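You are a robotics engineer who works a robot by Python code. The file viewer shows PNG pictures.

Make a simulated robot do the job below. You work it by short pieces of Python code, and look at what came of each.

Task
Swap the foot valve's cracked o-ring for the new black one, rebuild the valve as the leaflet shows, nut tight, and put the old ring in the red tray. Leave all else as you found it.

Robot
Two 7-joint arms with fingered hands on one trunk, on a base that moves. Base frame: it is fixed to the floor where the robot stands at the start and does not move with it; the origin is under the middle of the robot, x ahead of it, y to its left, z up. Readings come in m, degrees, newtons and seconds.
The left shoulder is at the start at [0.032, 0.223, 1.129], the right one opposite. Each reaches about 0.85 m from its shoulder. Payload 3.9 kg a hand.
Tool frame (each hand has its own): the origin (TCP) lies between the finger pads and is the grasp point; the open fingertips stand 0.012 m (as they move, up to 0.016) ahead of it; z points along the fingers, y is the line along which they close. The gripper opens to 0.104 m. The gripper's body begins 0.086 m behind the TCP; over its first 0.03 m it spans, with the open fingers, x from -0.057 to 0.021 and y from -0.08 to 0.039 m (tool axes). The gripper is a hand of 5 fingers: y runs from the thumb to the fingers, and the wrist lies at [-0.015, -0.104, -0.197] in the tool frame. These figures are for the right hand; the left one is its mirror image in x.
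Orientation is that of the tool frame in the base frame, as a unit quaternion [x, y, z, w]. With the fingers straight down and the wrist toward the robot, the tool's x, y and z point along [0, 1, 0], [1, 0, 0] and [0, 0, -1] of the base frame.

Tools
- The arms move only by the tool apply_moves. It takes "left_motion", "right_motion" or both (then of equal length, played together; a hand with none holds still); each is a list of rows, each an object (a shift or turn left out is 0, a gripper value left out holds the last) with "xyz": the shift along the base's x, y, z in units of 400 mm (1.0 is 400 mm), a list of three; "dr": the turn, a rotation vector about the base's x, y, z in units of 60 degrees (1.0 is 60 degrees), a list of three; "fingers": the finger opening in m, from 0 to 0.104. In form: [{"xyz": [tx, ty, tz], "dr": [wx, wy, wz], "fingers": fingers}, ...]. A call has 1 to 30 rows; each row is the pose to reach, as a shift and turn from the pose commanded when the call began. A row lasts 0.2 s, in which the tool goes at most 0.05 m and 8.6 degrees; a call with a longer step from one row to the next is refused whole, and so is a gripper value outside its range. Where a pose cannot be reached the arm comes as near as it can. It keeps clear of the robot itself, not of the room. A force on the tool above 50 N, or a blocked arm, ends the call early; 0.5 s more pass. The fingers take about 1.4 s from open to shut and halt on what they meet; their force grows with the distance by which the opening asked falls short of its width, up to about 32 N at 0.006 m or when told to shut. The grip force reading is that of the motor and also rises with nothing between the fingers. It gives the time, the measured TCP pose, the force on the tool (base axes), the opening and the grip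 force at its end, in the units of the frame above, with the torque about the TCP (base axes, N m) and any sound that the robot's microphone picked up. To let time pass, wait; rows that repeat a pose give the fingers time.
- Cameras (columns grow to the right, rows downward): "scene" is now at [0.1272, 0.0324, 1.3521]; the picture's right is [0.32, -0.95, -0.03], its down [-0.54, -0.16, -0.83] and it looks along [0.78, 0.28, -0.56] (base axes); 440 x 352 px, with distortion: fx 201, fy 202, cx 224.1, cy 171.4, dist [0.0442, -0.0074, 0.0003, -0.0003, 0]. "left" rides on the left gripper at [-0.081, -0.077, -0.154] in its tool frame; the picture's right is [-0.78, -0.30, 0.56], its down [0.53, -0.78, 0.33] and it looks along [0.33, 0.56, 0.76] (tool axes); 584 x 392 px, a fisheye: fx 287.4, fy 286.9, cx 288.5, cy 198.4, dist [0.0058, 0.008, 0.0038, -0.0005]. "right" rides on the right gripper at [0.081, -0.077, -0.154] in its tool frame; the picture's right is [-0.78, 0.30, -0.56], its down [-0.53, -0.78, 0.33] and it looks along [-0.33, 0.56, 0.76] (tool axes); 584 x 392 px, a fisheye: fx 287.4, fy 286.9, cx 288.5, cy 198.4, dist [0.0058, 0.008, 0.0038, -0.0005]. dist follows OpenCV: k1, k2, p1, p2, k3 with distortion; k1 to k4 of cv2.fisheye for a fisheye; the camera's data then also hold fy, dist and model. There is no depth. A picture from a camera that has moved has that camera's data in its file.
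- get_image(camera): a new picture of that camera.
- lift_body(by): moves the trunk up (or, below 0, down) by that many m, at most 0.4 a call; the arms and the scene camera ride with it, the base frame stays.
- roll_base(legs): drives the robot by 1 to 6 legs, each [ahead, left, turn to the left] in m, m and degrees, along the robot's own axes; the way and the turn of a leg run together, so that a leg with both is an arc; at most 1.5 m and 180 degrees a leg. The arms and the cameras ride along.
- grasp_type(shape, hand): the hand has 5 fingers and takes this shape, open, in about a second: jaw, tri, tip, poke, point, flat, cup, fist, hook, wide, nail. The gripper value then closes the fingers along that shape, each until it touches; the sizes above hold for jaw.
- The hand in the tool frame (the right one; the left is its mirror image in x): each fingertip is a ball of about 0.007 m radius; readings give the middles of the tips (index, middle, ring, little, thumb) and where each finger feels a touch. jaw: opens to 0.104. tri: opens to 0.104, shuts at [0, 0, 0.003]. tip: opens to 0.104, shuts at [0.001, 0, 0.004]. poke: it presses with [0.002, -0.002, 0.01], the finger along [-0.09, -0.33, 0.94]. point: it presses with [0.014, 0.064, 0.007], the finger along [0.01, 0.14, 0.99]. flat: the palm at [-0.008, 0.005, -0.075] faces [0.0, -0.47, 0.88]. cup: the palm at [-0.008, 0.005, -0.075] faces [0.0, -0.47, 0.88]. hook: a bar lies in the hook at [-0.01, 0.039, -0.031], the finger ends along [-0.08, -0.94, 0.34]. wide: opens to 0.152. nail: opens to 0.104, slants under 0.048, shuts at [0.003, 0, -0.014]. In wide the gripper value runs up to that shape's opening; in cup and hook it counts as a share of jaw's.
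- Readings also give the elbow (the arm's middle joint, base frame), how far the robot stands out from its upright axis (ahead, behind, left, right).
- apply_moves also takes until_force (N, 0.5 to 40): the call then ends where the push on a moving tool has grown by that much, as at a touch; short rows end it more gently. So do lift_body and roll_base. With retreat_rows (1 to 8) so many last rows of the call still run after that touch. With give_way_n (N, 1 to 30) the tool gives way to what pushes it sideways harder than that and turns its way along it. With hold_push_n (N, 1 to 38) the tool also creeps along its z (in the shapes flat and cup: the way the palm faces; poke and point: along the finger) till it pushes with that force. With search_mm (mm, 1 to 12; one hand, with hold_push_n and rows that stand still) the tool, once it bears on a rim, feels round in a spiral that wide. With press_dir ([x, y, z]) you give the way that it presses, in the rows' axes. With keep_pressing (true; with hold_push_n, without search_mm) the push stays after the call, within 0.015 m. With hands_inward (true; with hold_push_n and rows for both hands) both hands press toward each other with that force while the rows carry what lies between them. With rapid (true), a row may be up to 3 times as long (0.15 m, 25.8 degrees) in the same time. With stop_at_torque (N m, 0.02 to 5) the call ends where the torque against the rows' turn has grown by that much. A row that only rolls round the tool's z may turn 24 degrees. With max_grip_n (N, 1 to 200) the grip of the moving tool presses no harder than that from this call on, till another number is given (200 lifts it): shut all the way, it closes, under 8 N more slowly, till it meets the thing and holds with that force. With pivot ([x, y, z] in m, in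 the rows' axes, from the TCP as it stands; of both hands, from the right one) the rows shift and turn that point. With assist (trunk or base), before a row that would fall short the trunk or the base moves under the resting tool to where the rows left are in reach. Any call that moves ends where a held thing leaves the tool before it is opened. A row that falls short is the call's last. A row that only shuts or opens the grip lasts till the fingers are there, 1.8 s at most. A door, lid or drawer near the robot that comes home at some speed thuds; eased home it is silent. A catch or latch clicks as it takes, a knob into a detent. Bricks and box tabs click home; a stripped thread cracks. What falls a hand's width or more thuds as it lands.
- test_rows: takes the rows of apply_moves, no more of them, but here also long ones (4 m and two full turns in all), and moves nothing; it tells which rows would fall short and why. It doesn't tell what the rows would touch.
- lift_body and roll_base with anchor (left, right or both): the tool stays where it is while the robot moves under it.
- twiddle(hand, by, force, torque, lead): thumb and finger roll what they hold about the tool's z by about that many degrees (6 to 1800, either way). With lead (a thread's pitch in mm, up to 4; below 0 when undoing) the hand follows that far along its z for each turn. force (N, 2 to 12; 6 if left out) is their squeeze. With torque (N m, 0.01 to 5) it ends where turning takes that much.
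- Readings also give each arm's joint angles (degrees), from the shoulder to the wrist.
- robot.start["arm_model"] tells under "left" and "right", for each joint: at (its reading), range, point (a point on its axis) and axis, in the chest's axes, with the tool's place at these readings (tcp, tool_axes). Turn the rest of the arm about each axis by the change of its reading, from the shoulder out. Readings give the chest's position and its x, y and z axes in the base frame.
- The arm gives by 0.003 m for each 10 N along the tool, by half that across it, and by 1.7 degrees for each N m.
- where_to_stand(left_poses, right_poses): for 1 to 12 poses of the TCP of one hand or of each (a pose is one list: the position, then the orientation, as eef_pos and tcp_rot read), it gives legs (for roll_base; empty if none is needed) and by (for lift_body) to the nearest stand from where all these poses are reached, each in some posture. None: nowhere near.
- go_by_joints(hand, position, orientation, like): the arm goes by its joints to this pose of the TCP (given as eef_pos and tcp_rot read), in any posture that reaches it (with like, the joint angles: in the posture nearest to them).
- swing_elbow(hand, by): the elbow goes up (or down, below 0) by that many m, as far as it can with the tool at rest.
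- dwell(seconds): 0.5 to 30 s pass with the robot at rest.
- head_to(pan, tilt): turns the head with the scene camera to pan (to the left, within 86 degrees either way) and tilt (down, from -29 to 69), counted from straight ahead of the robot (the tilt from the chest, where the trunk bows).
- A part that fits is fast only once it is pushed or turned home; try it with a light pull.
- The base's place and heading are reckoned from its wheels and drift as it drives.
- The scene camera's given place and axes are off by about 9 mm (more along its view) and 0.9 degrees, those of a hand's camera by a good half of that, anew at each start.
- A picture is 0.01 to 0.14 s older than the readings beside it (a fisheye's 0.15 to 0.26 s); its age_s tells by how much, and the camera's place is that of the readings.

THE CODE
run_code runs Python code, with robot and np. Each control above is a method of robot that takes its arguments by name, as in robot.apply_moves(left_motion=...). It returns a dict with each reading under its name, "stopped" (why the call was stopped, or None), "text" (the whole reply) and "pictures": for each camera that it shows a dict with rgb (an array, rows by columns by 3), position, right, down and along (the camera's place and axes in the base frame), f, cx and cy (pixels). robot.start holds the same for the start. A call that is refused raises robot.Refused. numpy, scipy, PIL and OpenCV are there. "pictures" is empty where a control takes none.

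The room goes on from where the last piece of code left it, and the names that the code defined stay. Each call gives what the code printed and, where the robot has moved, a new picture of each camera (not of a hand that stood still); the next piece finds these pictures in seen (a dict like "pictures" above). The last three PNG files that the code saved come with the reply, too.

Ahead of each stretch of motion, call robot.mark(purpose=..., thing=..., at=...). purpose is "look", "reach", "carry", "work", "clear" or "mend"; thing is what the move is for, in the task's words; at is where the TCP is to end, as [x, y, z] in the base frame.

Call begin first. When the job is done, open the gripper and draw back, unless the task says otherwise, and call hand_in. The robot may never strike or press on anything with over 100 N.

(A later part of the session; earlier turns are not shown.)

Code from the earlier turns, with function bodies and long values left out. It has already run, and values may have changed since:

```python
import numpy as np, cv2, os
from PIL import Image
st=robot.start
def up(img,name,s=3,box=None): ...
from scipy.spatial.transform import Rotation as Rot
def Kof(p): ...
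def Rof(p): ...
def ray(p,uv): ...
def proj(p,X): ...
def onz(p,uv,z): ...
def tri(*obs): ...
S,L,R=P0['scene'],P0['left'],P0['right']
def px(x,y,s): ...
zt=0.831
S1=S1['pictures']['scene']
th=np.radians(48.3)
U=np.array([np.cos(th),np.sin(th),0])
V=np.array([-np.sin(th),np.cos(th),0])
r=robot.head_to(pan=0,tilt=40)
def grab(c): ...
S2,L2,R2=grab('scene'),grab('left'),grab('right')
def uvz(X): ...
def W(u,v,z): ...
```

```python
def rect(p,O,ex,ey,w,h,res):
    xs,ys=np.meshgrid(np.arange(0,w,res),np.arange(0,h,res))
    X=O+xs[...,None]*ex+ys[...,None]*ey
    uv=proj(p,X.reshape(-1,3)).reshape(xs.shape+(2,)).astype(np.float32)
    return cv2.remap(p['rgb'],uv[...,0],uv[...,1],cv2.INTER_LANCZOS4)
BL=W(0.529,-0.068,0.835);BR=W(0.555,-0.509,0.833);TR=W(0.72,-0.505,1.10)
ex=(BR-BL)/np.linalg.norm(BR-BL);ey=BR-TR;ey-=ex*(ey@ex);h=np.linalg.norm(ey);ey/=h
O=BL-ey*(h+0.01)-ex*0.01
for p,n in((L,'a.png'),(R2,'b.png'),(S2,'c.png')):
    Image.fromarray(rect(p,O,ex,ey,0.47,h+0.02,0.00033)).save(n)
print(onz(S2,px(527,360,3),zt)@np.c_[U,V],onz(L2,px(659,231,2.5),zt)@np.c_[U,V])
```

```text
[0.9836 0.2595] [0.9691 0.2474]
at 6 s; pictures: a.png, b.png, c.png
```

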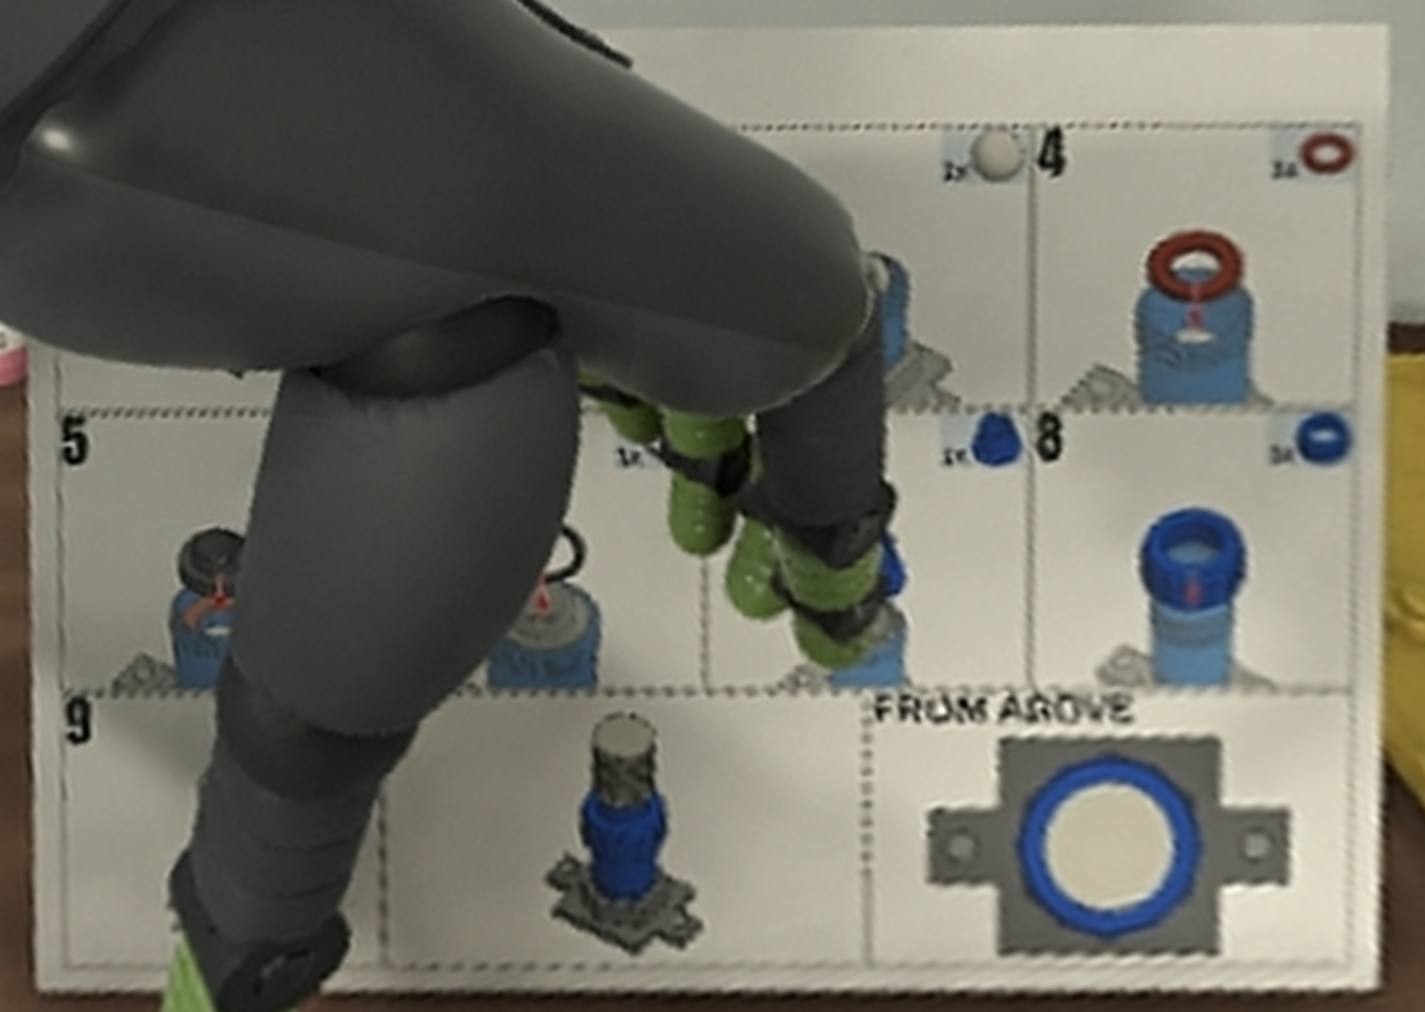

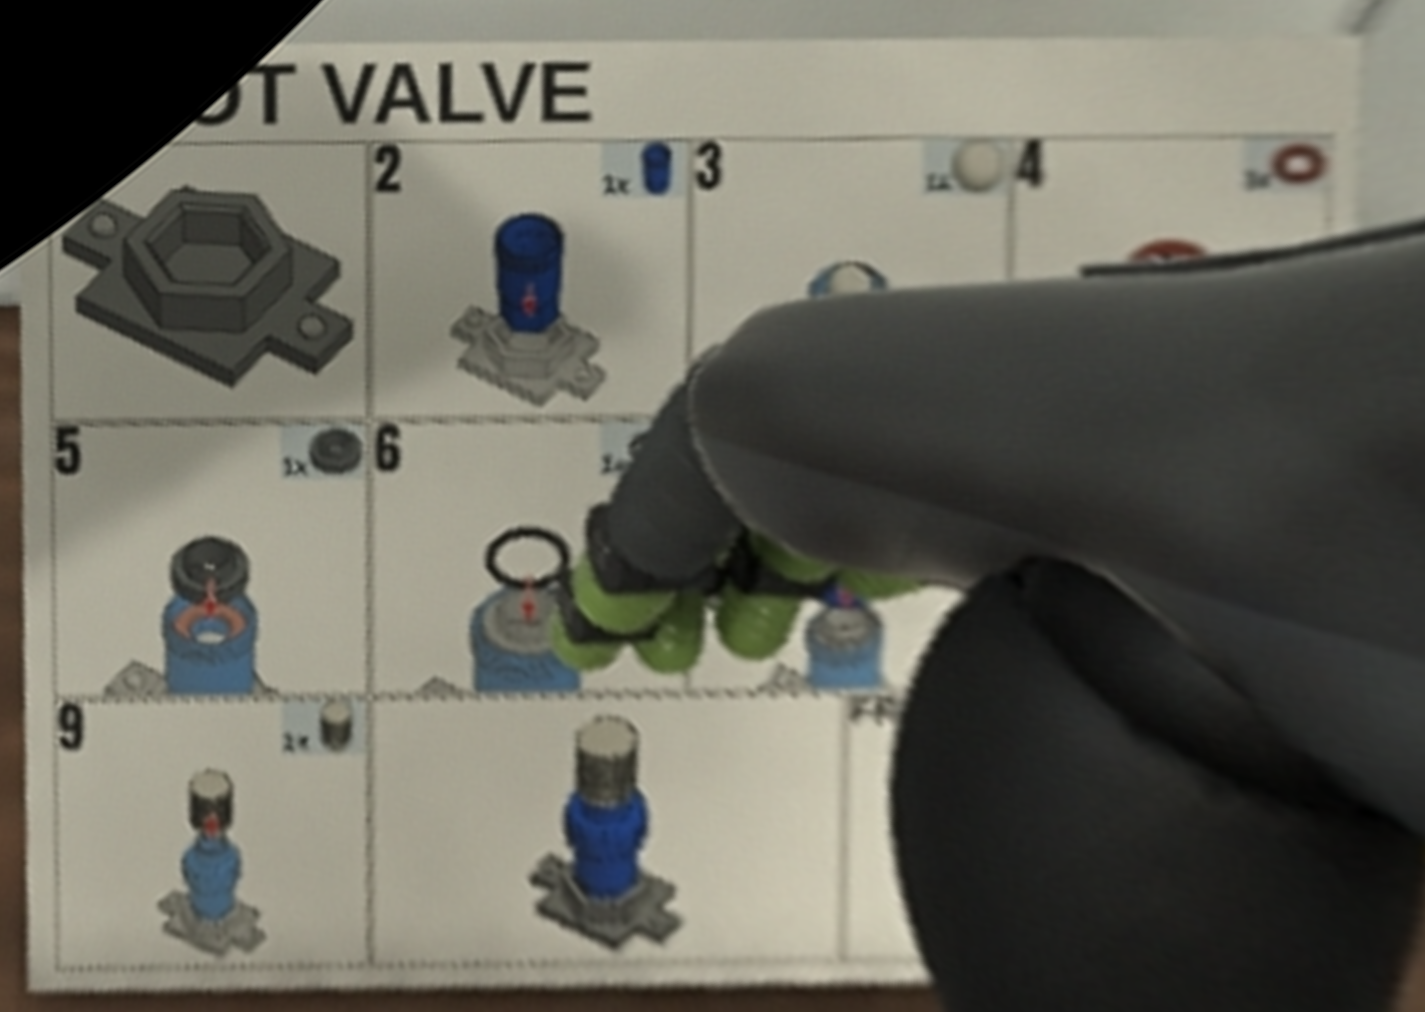

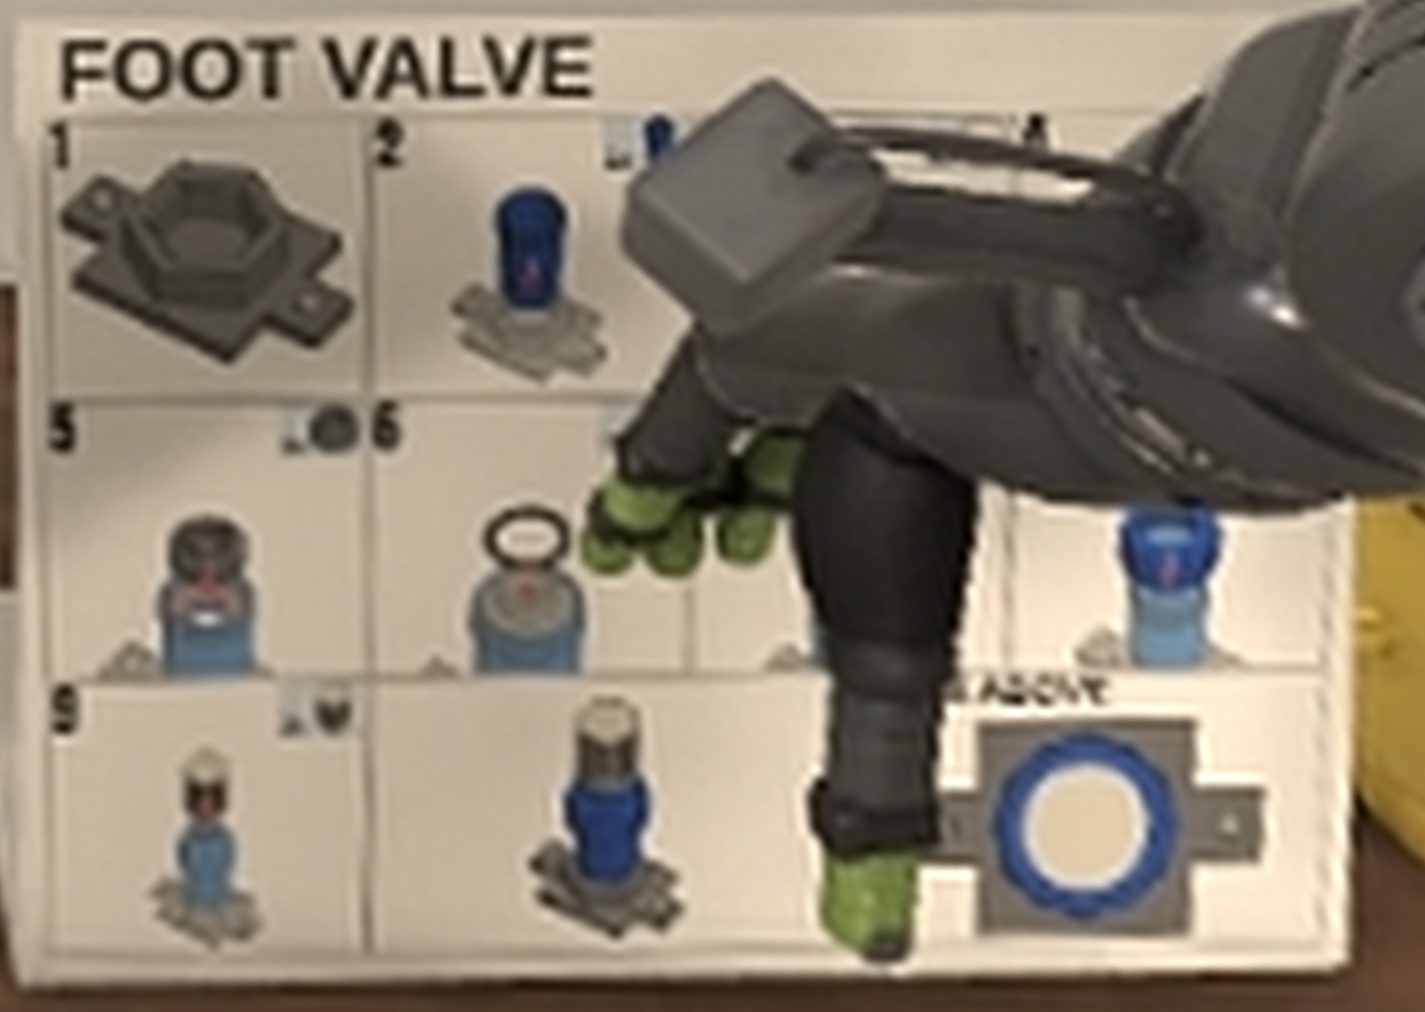

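```python
robot.mark(purpose="look",thing="red tray",at=r['left_eef_pos'])
r=robot.head_to(pan=86,tilt=22)
S3=grab('scene');up(S3['rgb'],'a.png',3)
up(L2['rgb'],'b.png',6,(340,80,480,240))
up(R2['rgb'],'c.png',7,(10,0,130,140))
```

```text
at 8 s; pictures: scene, a.png, b.png, c.png
```

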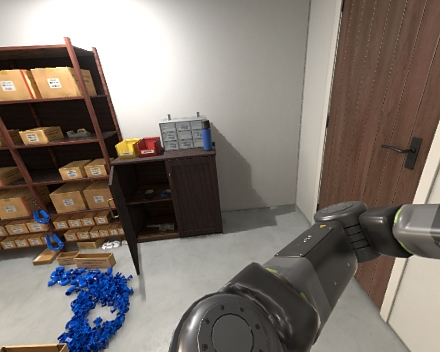

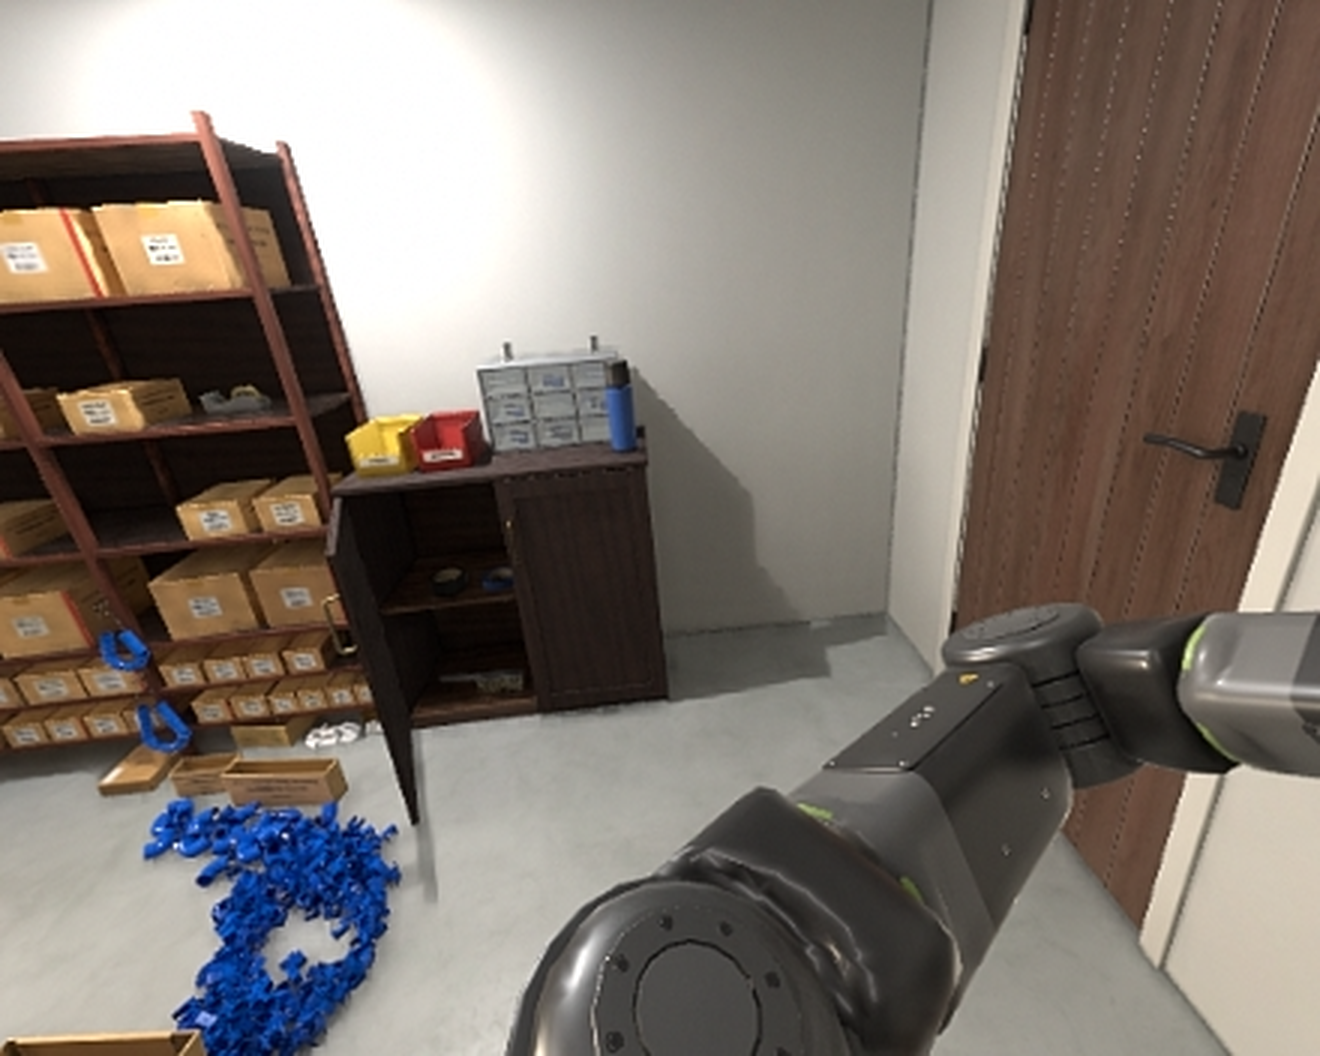

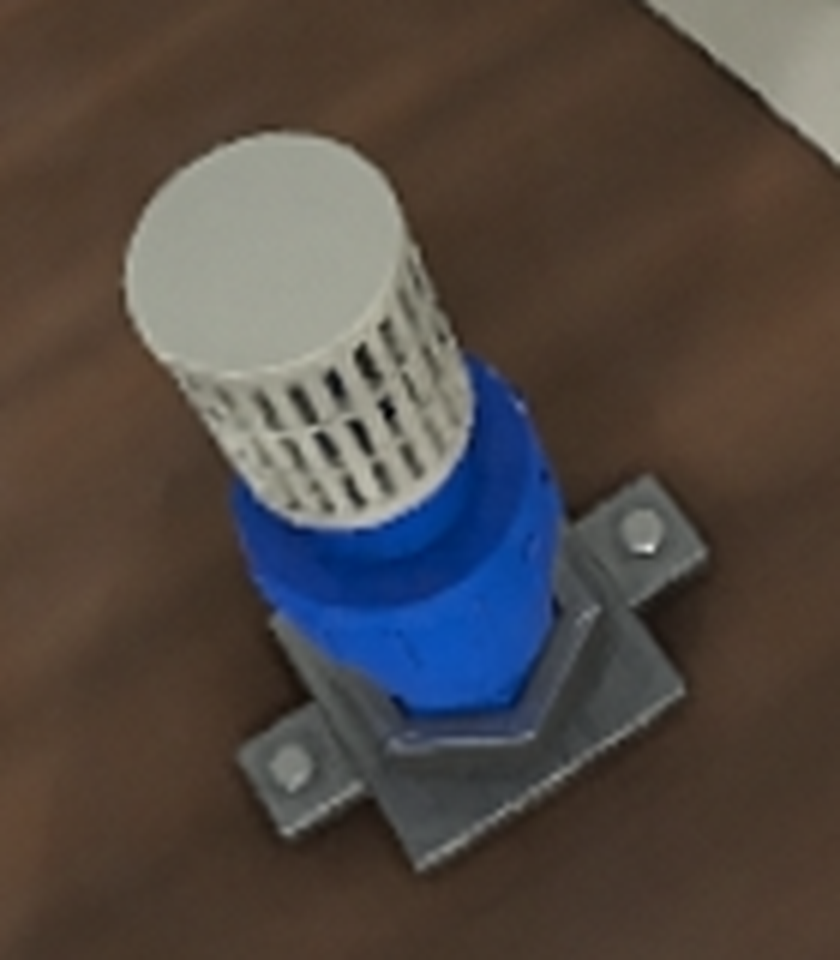

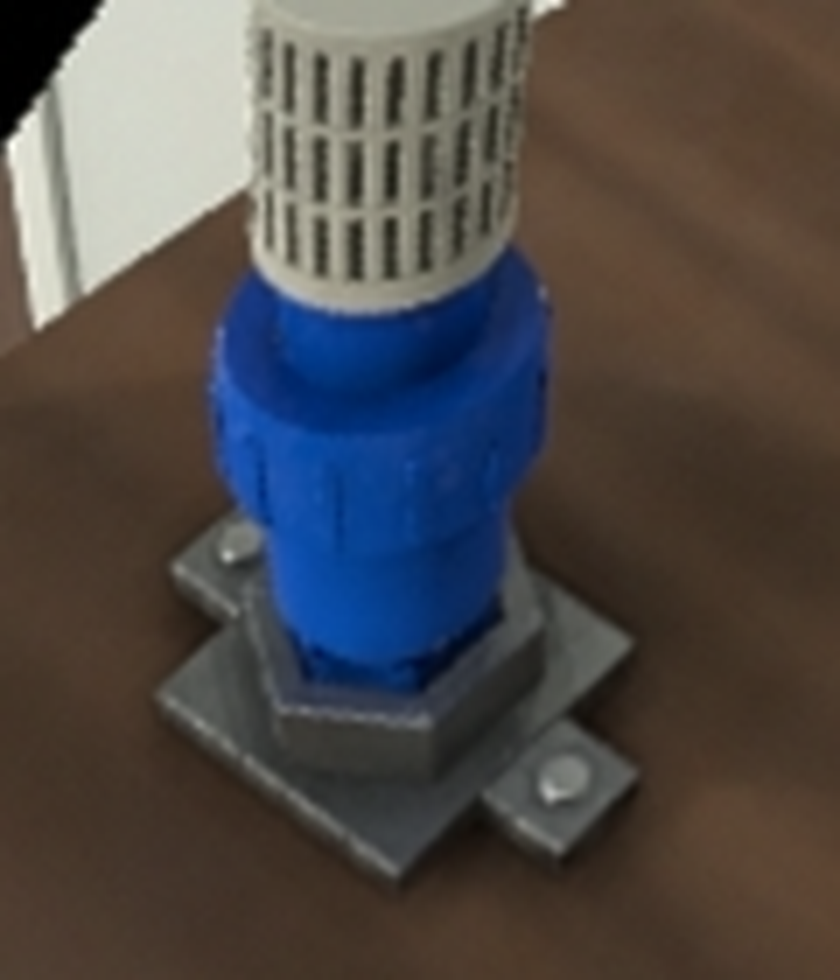

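```python
up(L['rgb'],'a.png',9,(235,0,375,100))
up(S['rgb'],'b.png',14,(240,120,320,195))
up(S3['rgb'],'c.png',10,(105,100,225,180))
```

```text
at 8 s; pictures: a.png, b.png, c.png
```

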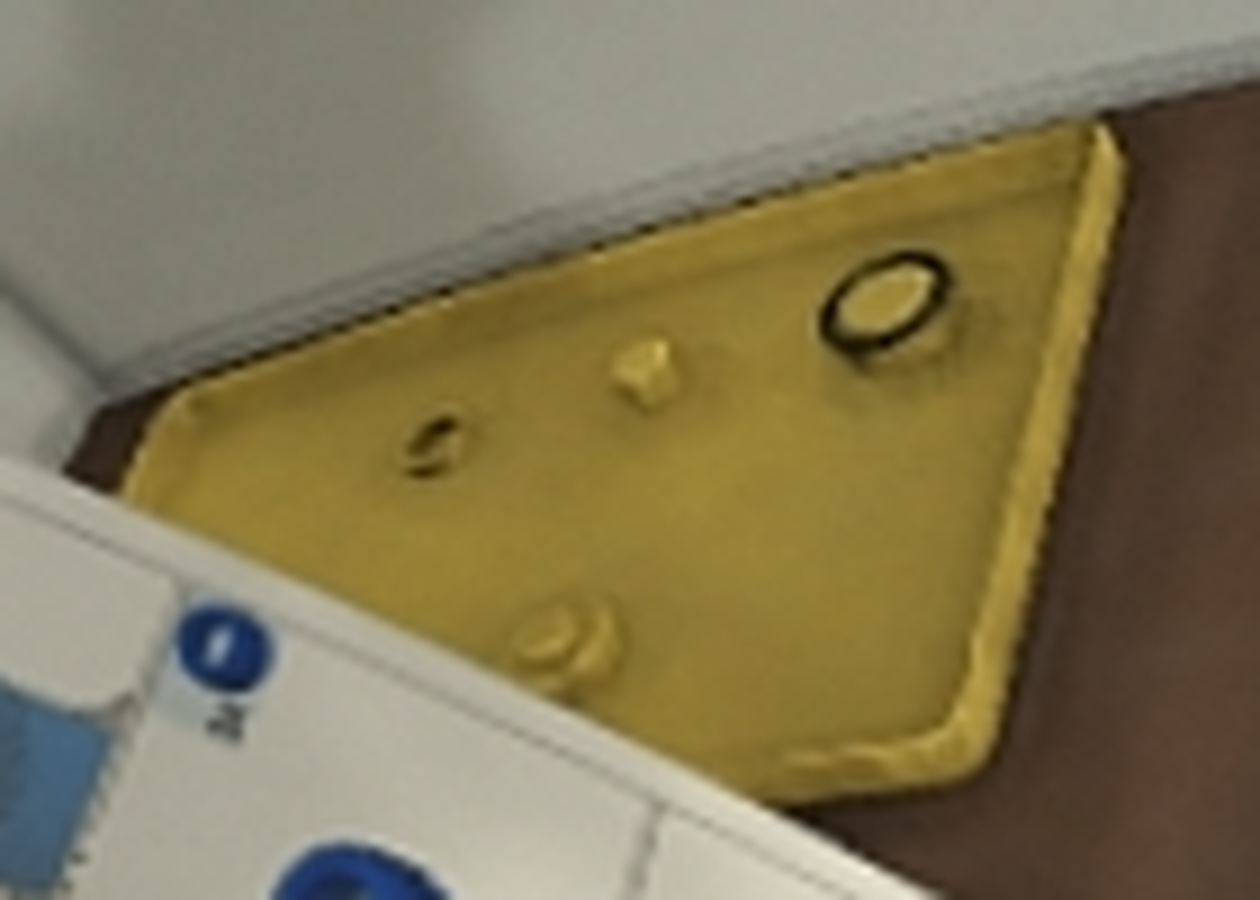

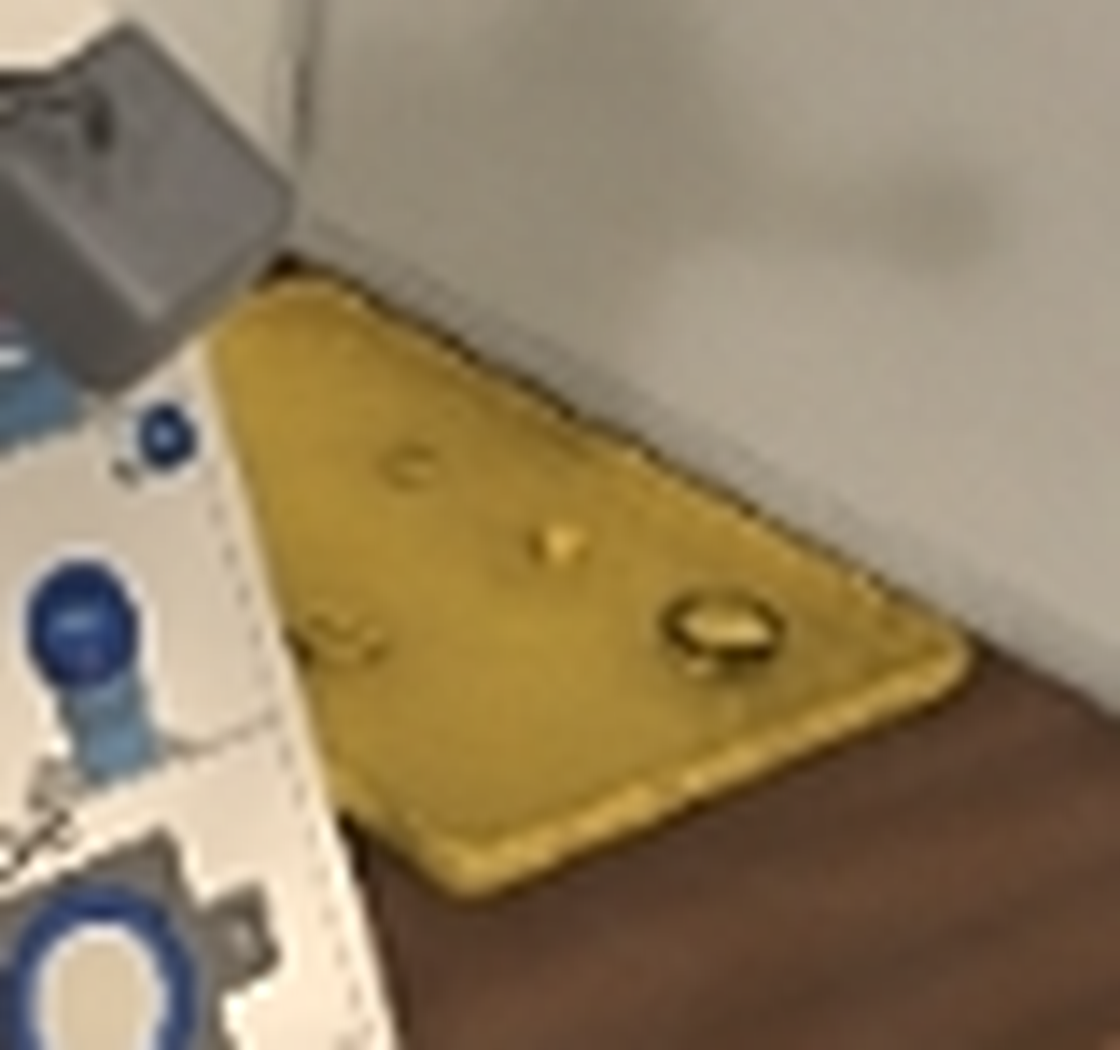

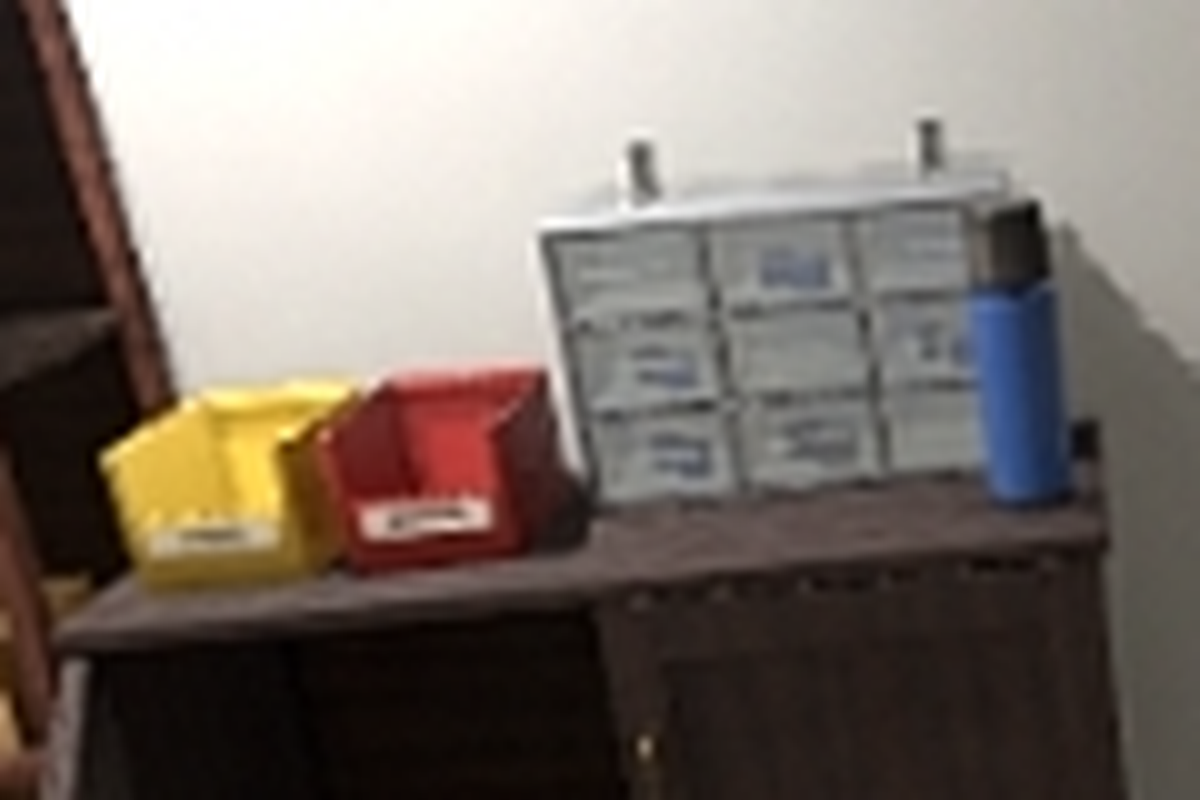

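```python
from scipy.optimize import least_squares
def circ(c,r,z,n=90):
    a=np.linspace(0,2*np.pi,n);return np.c_[c[0]+r*np.cos(a),c[1]+r*np.sin(a),np.full(n,z)]
def over(p,box,s,name,curves=(),pts=(),gamma=1.0,img=None):
    im=(p['rgb'] if img is None else img)[box[1]:box[3],box[0]:box[2]]
    if gamma!=1: im=(255*(im/255.)**gamma).astype(np.uint8)
    im=np.array(Image.fromarray(im).resize((im.shape[1]*s,im.shape[0]*s),Image.LANCZOS))
    cols=[(255,0,0),(0,255,0),(255,255,0),(255,0,255),(0,255,255),(255,128,0),(255,255,255)]
    for i,c in enumerate(curves):
        q=(proj(p,c)-box[:2]+.5)*s-.5
        cv2.polylines(im,[np.round(q*16).astype(np.int32)],False,cols[i%7],1,cv2.LINE_AA,4)
    for X in pts:
        q=(proj(p,X)-box[:2]+.5)*s-.5
        cv2.drawMarker(im,tuple(int(round(t)) for t in q),(255,0,0),cv2.MARKER_CROSS,12,1)
    if name: Image.fromarray(im).save(name)
    return im
def bp(box,s,*q): return np.array([(box[0]+(x+.5)/s-.5,box[1]+(y+.5)/s-.5) for x,y in q])
bL=(340,80,480,240);bR=(10,0,130,140)
feat=dict(boltR=((643,531),(562,778)),boltL=((291,767),(240,541)),plFR=((686,690),(399,877)),plFL=((420,868),(156,698)),earRF=((710,552),(557,850)),earRB=((651,474),(638,772)),earLF=((286,836),(171,567)),hexF=((531,737),(281,709)),hexFR=((596,609),(431,716)))
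for n,(a,b) in feat.items():
    X,e=tri((L2,bp(bL,6,a)[0]),(R2,bp(bR,7,b)[0]));print(n,uvz(X),e)
def cres(p,uv,c,r,z):
    X=onz(p,uv,z);return np.hypot(X[:,0]-c[0],X[:,1]-c[1])-r
topL=bp(bL,6,(126,275),(160,195),(280,132),(370,165),(404,235),(370,315),(250,372),(160,345))
botL=bp(bL,6,(270,503),(345,530),(420,502),(468,440));botR=bp(bR,7,(262,275),(300,303),(370,316),(450,300),(510,250))
topR=bp(bR,7,(262,12),(310,33),(380,39),(450,25),(490,5))
nutL=bp(bL,6,(234,510),(265,565),(360,605),(460,575),(520,490),(520,410),(485,365));nutR=bp(bR,7,(235,290),(218,345),(255,405),(350,433),(460,410),(535,340),(530,260))
def f(x):
    c=x[:2];return np.r_[cres(L2,topL,c,x[2],x[3]),cres(R2,topR,c,x[2],x[3]),cres(L2,botL,c,x[2],x[4]),cres(R2,botR,c,x[2],x[4]),cres(L2,nutL,c,x[5],x[6]),cres(R2,nutR,c,x[5],x[6])]
s=least_squares(f,[0.3,0.475,0.022,1.01,0.95,0.03,0.93]);print(s.x,uvz([*s.x[:2],0]),s.fun.std())
x=s.x;cs=[circ(x,x[2],x[3]),circ(x,x[2],x[4]),circ(x,x[5],x[6]),circ(x,x[5],x[6]-0.028),circ(x,0.018,x[6])]
over(L2,bL,6,'a.png',cs);over(R2,bR,7,'b.png',cs);over(S2,(170,130,230,205),12,'c.png',cs);
```

```text
boltR [0.5574 0.0366 0.8443] [0.0019, 0.0019]
boltL [0.5559 0.1341 0.8411] [0.0012, 0.0012]
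plFR [0.5222 0.048  0.8402] [0.0015, 0.0015]
plFL [0.52   0.1192 0.8379] [0.0013, 0.0013]
earRF [0.545  0.0264 0.8433] [0.0017, 0.0017]
earRB [0.5691 0.0268 0.8424] [0.0017, 0.0017]
earLF [0.5432 0.1428 0.8379] [0.001, 0.001]
hexF [0.5262 0.084  0.8569] [0.0012, 0.0012]
hexFR [0.5417 0.0577 0.8606] [0.0011, 0.0011]
[0.3079 0.4736 0.022  1.002  0.9501 0.0278 0.9308] [0.5585 0.0852 0.    ] 0.00178459842194089
at 8 s; pictures: a.png, b.png, c.png
```

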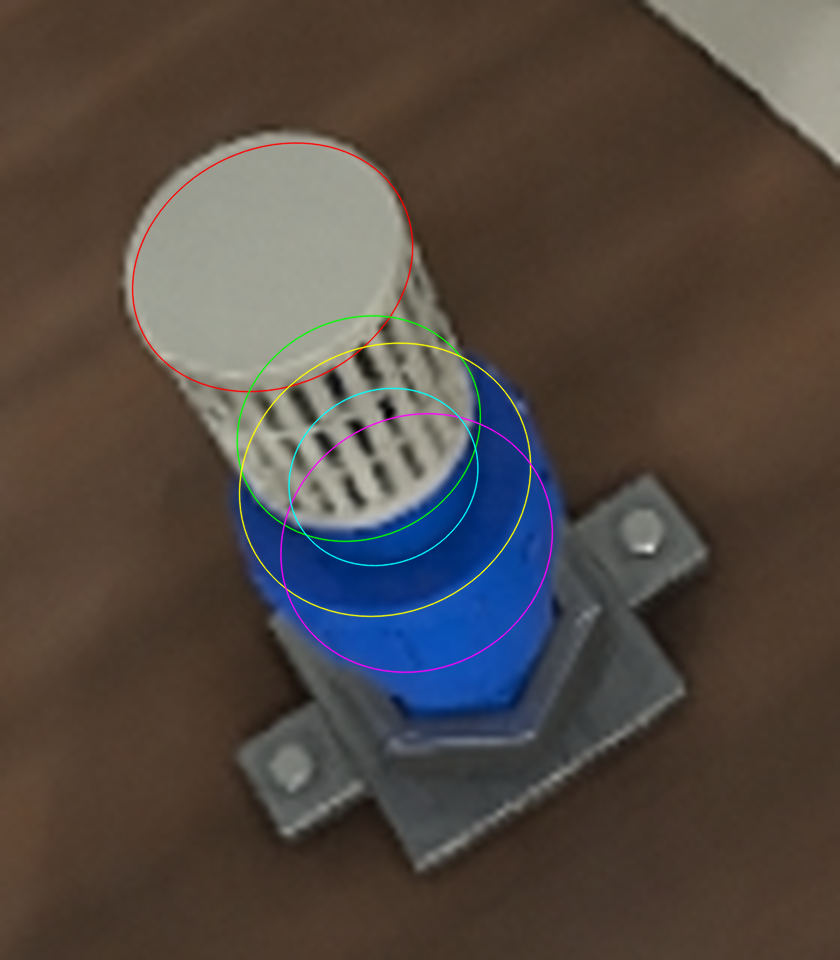

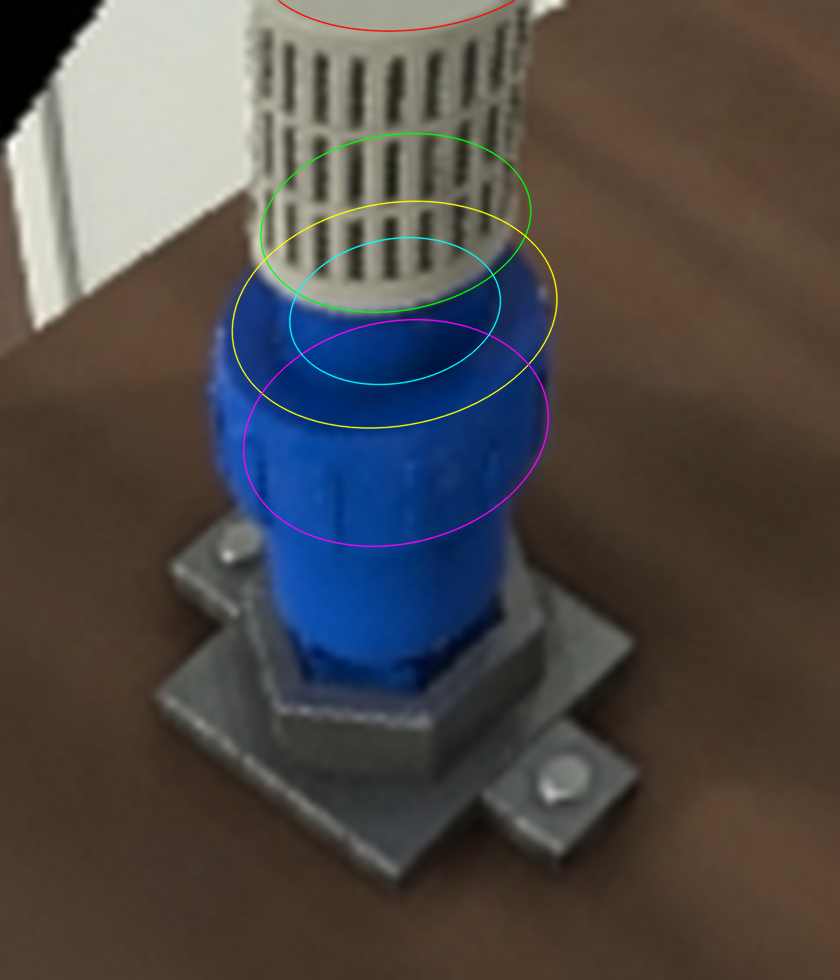

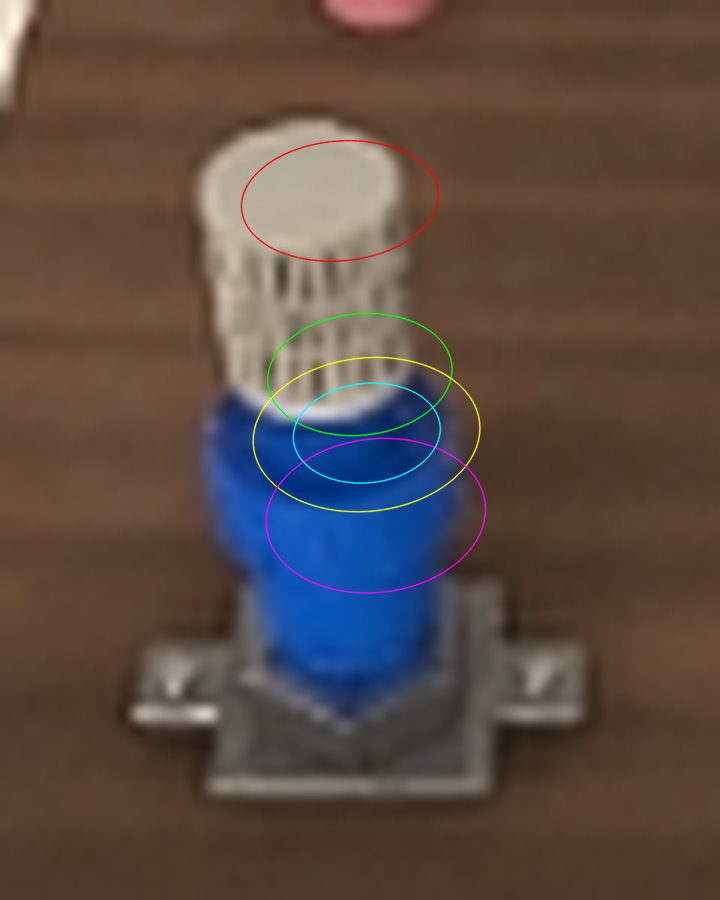

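```python
def pose(r,h): return np.array(r[h+'_eef_pos'],float),Rot.from_quat(r[h+'_tcp_rot']).as_matrix()
def tipsW(r,h):
    p,Rm=pose(r,h);return np.array(r[h+'_fingertips'])@Rm.T+p
def ball(p,X,rad,n=40):
    d=X-p['position'];d/=np.linalg.norm(d);a=np.cross(d,[0.3,0.5,0.8]);a/=np.linalg.norm(a);b=np.cross(d,a)
    t=np.linspace(0,2*np.pi,n);return X+rad*(np.cos(t)[:,None]*a+np.sin(t)[:,None]*b)
a=over(L,(190,140,300,230),7,None,[ball(L,X,0.007) for X in tipsW(st,'left')])
b=over(L,(260,290,370,380),7,None,[ball(L,X,0.007) for X in tipsW(st,'left')])
Image.fromarray(np.hstack([a,b])).save('a.png')
a=over(R,(280,140,390,230),7,None,[ball(R,X,0.007) for X in tipsW(st,'right')])
b=over(R,(220,290,330,380),7,None,[ball(R,X,0.007) for X in tipsW(st,'right')])
Image.fromarray(np.hstack([a,b])).save('b.png')
for h,p in(('left',L),('right',R)):
    t,Rm=pose(st,h);print(h,Rm.T@(p['position']-t),(Rm.T@Rof(p)).T)
```

```text
left [-0.0809 -0.0761 -0.1551] [[-0.7777 -0.2953  0.555 ]
 [ 0.5338 -0.7765  0.3348]
 [ 0.3321  0.5566  0.7615]]
right [ 0.0816 -0.0766 -0.1553] [[-0.7768  0.2949 -0.5565]
 [-0.5329 -0.7787  0.3313]
 [-0.3356  0.5539  0.762 ]]
at 8 s; pictures: a.png, b.png
```

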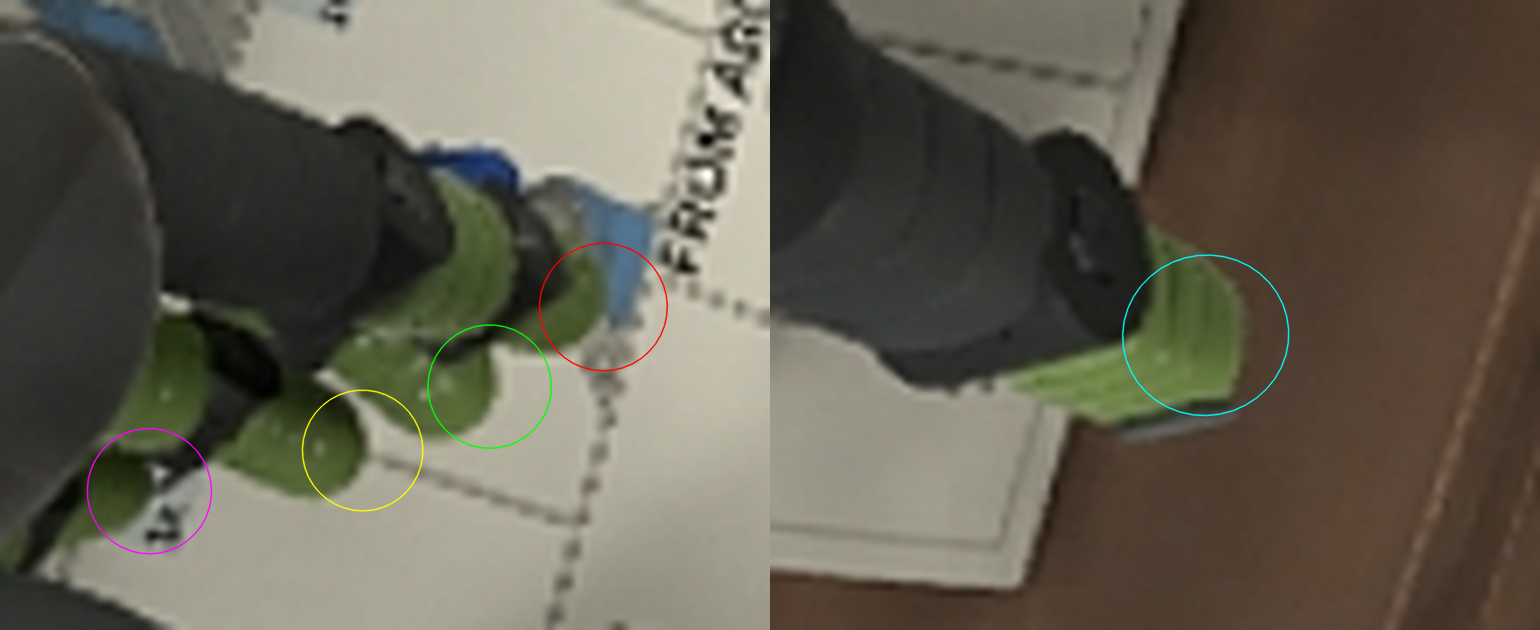

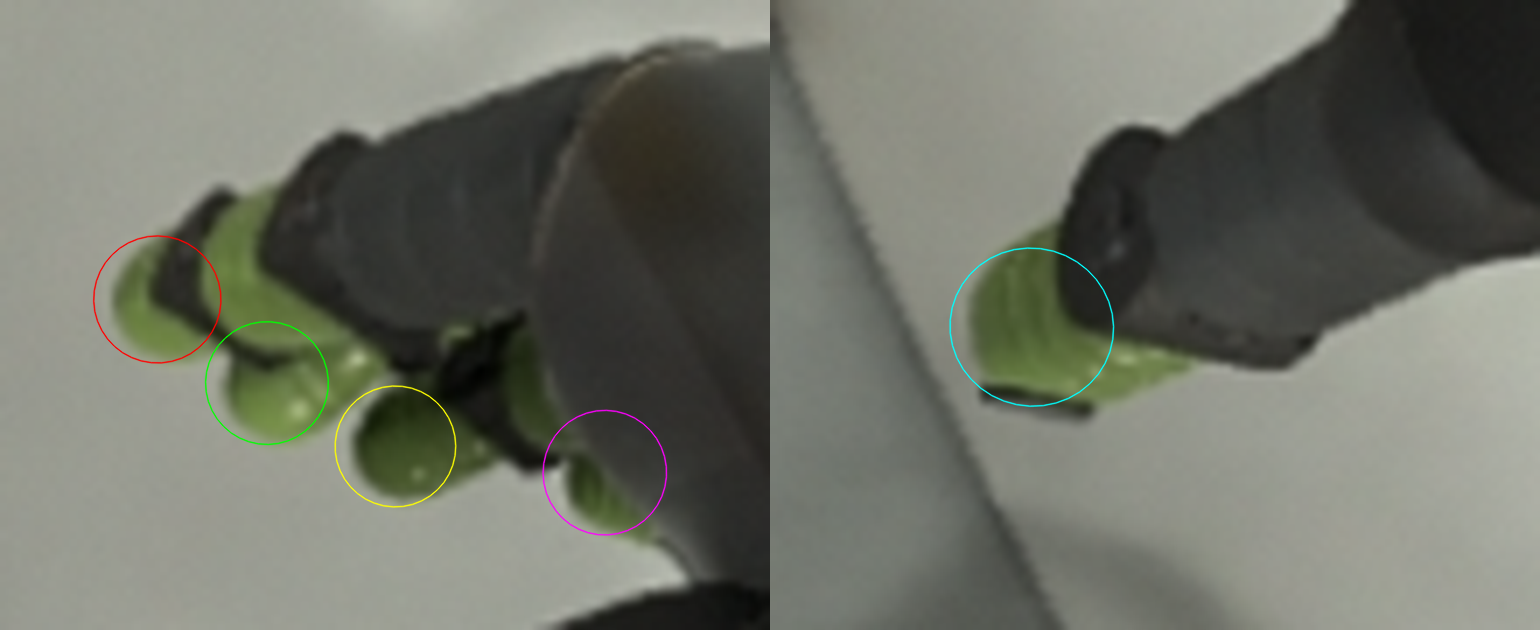

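```python
AM=st['arm_model']
def fk(h,q):
    m=AM[h];Rm=np.eye(3);t=np.zeros(3);pts=[];axs=[]
    for i in range(7):
        p=Rm@np.array(m['point'][i])+t;a=Rm@np.array(m['axis'][i]);a/=np.linalg.norm(a)
        pts.append(p);axs.append(a)
        Ri=Rot.from_rotvec(a*np.radians(q[i]-m['at'][i])).as_matrix()
        Rm=Ri@Rm;t=Ri@(t-p)+p
    return Rm@np.array(m['tcp'])+t,Rm@np.array(m['tool_axes']).T,np.array(pts),np.array(axs)
def Rdown(yaw):  # yaw in base frame, deg
    return Rot.from_euler('z',yaw,degrees=True).as_matrix()@np.array([[0,1,0],[1,0,0],[0,0,-1.]]).T
def ik(h,p,Rm,q0,cp,cR,it=60):
    pt=cR.T@(p-cp);Rt=cR.T@Rm;lo,hi=np.array(AM[h]['range']).T;lo=lo+3;hi=hi-3;q=np.array(q0,float)
    for k in range(it):
        t,Rc,pts,axs=fk(h,q);e=np.r_[pt-t,0.3*Rot.from_matrix(Rt@Rc.T).as_rotvec()]
        if np.linalg.norm(e)<3e-4:break
        J=np.r_[np.cross(axs,t-pts).T,0.3*axs.T];w=np.ones(7)
        for _ in range(2):
            Jw=J*w;dq=w*(Jw.T@np.linalg.solve(Jw@Jw.T+1e-4*np.eye(6),e))
            bad=((q<=lo)&(dq<0))|((q>=hi)&(dq>0))
            if not bad.any():break
            w[bad]=0
        dq=np.degrees(dq);dq*=min(1,15/np.abs(dq).max());q=np.clip(q+dq,lo,hi)
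    return q,np.linalg.norm(e),pts@cR.T+cp
cR0=np.array(st['chest axes']).T;cp0=np.array(st['chest position'])
def yawrange(h,p,dz):
    out=[]
    for sg in(-1,1):
        q=st[h+'_joint angles'];last=None
        for y in range(0,181,10):
            q,e,pts=ik(h,np.array(p),Rdown(sg*y),q,cp0+[0,0,dz],cR0)
            if e>1e-3 and y>40:break
            if e<1e-3:last=sg*y
        out.append(last)
    return out
for dz in(0,0.07,0.14):
    for d in(0.56,0.50,0.45):
        print(dz,d,'L nut',yawrange('left',[d,0.075,0.92],dz),'L high',yawrange('left',[d,0.075,1.05],dz),'R nut',yawrange('right',[d,0.075,0.92],dz),'R ring',yawrange('right',[d+0.075,-0.735,0.85],dz))
```

```text
0 0.56 L nut [-140, 120] L high [-130, 100] R nut [-60, 50] R ring [None, None]
0 0.5 L nut [-180, 120] L high [-160, 120] R nut [-80, 60] R ring [None, None]
0 0.45 L nut [-180, 110] L high [-180, 120] R nut [-90, 70] R ring [-80, None]
0.07 0.56 L nut [-140, 120] L high [-140, 110] R nut [-60, 50] R ring [None, None]
0.07 0.5 L nut [-180, 120] L high [-180, 130] R nut [-70, 60] R ring [None, None]
0.07 0.45 L nut [-180, 90] L high [-180, 120] R nut [-90, 70] R ring [-70, None]
0.14 0.56 L nut [-130, 110] L high [-140, 120] R nut [-50, 50] R ring [None, None]
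0.14 0.5 L nut [-180, 110] L high [-180, 120] R nut [-70, 60] R ring [None, None]
0.14 0.45 L nut [-180, 90] L high [-180, 110] R nut [-90, 70] R ring [None, None]
at 8 s; pictures: none, as the robot has not moved
```

```python
from scipy.spatial.transform import Slerp
from scipy.interpolate import PchipInterpolator
cur=r
HEAD=48.3
def RD(yaw): return Rdown(HEAD+yaw)   # fingers down, yaw relative to the bench normal
def mkrow(p0,R0,p,Rm,f=None):
    d=dict(xyz=((np.array(p)-p0)/0.4).tolist(),dr=(Rot.from_matrix(Rm@R0.T).as_rotvec()/np.radians(60)).tolist())
    if f is not None:d['fingers']=float(f)
    return d
def yawof(Rm): return (np.degrees(np.arctan2(Rm[1,1],Rm[0,1]))-HEAD+180)%360-180
def test(h,poses):
    p0,R0=pose(cur,h)
    t=robot.test_rows(**{h+'_motion':[mkrow(p0,R0,p,Rm) for p,Rm in poses]})
    return t['text']
for du,dv in((0.15,-0.035),(0.18,-0.035)):
    c=W(0.558-du,0.085-dv,0)
    print(du,test('left',[(c+[0,0,1.06],RD(-20)),(c+[0,0,0.92],RD(-20))]+[(c+[0,0,0.92],RD(y)) for y in(0,20,40,60,20,-20,-60,-80,-100,-120)]))
    print(test('right',[(W(0.654-du,-0.724-dv,1.0),RD(-30)),(W(0.654-du,-0.724-dv,0.85),RD(-30)),(W(0.654-du,-0.724-dv,1.0),RD(-30)),(W(0.5-du,-0.3-dv,1.02),RD(0)),(c+[0,0,1.0],RD(45)),(c+[0,0,0.92],RD(45))]))
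```

```text
0.15 every row is in reach
left fingertips at the last pose, as now bent (base frame): [[0.192, 0.327, 0.919], [0.209, 0.332, 0.918], [0.225, 0.336, 0.922], [0.238, 0.344, 0.941], [0.161, 0.44, 0.92]]
right hand would fall short: row 4 (row 4: joint 4 at its end (1 is at the shoulder); short by 0.005 m and 0.0 degrees; another posture of the arm reaches the last pose; with assist the robot looks for a place from which the rows are in reach)
right fingertips at the last pose, as now bent (base frame): [[0.171, 0.442, 0.918], [0.188, 0.444, 0.917], [0.205, 0.445, 0.921], [0.22, 0.444, 0.94], [0.183, 0.326, 0.918]]
0.18 every row is in reach
left fingertips at the last pose, as now bent (base frame): [[0.172, 0.305, 0.919], [0.189, 0.309, 0.918], [0.205, 0.314, 0.922], [0.219, 0.321, 0.941], [0.141, 0.418, 0.92]]
right hand would fall short: row 4, 5 (row 4: joint 4 at its end (1 is at the shoulder); short by 0.052 m and 3.0 degrees; another posture of the arm reaches the last pose; with assist the robot looks for a place from which the rows are in reach)
right fingertips at the last pose, as now bent (base frame): [[0.151, 0.42, 0.918], [0.168, 0.422, 0.917], [0.185, 0.423, 0.921], [0.2, 0.421, 0.94], [0.163, 0.303, 0.918]]
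at 8 s; pictures: scene
```

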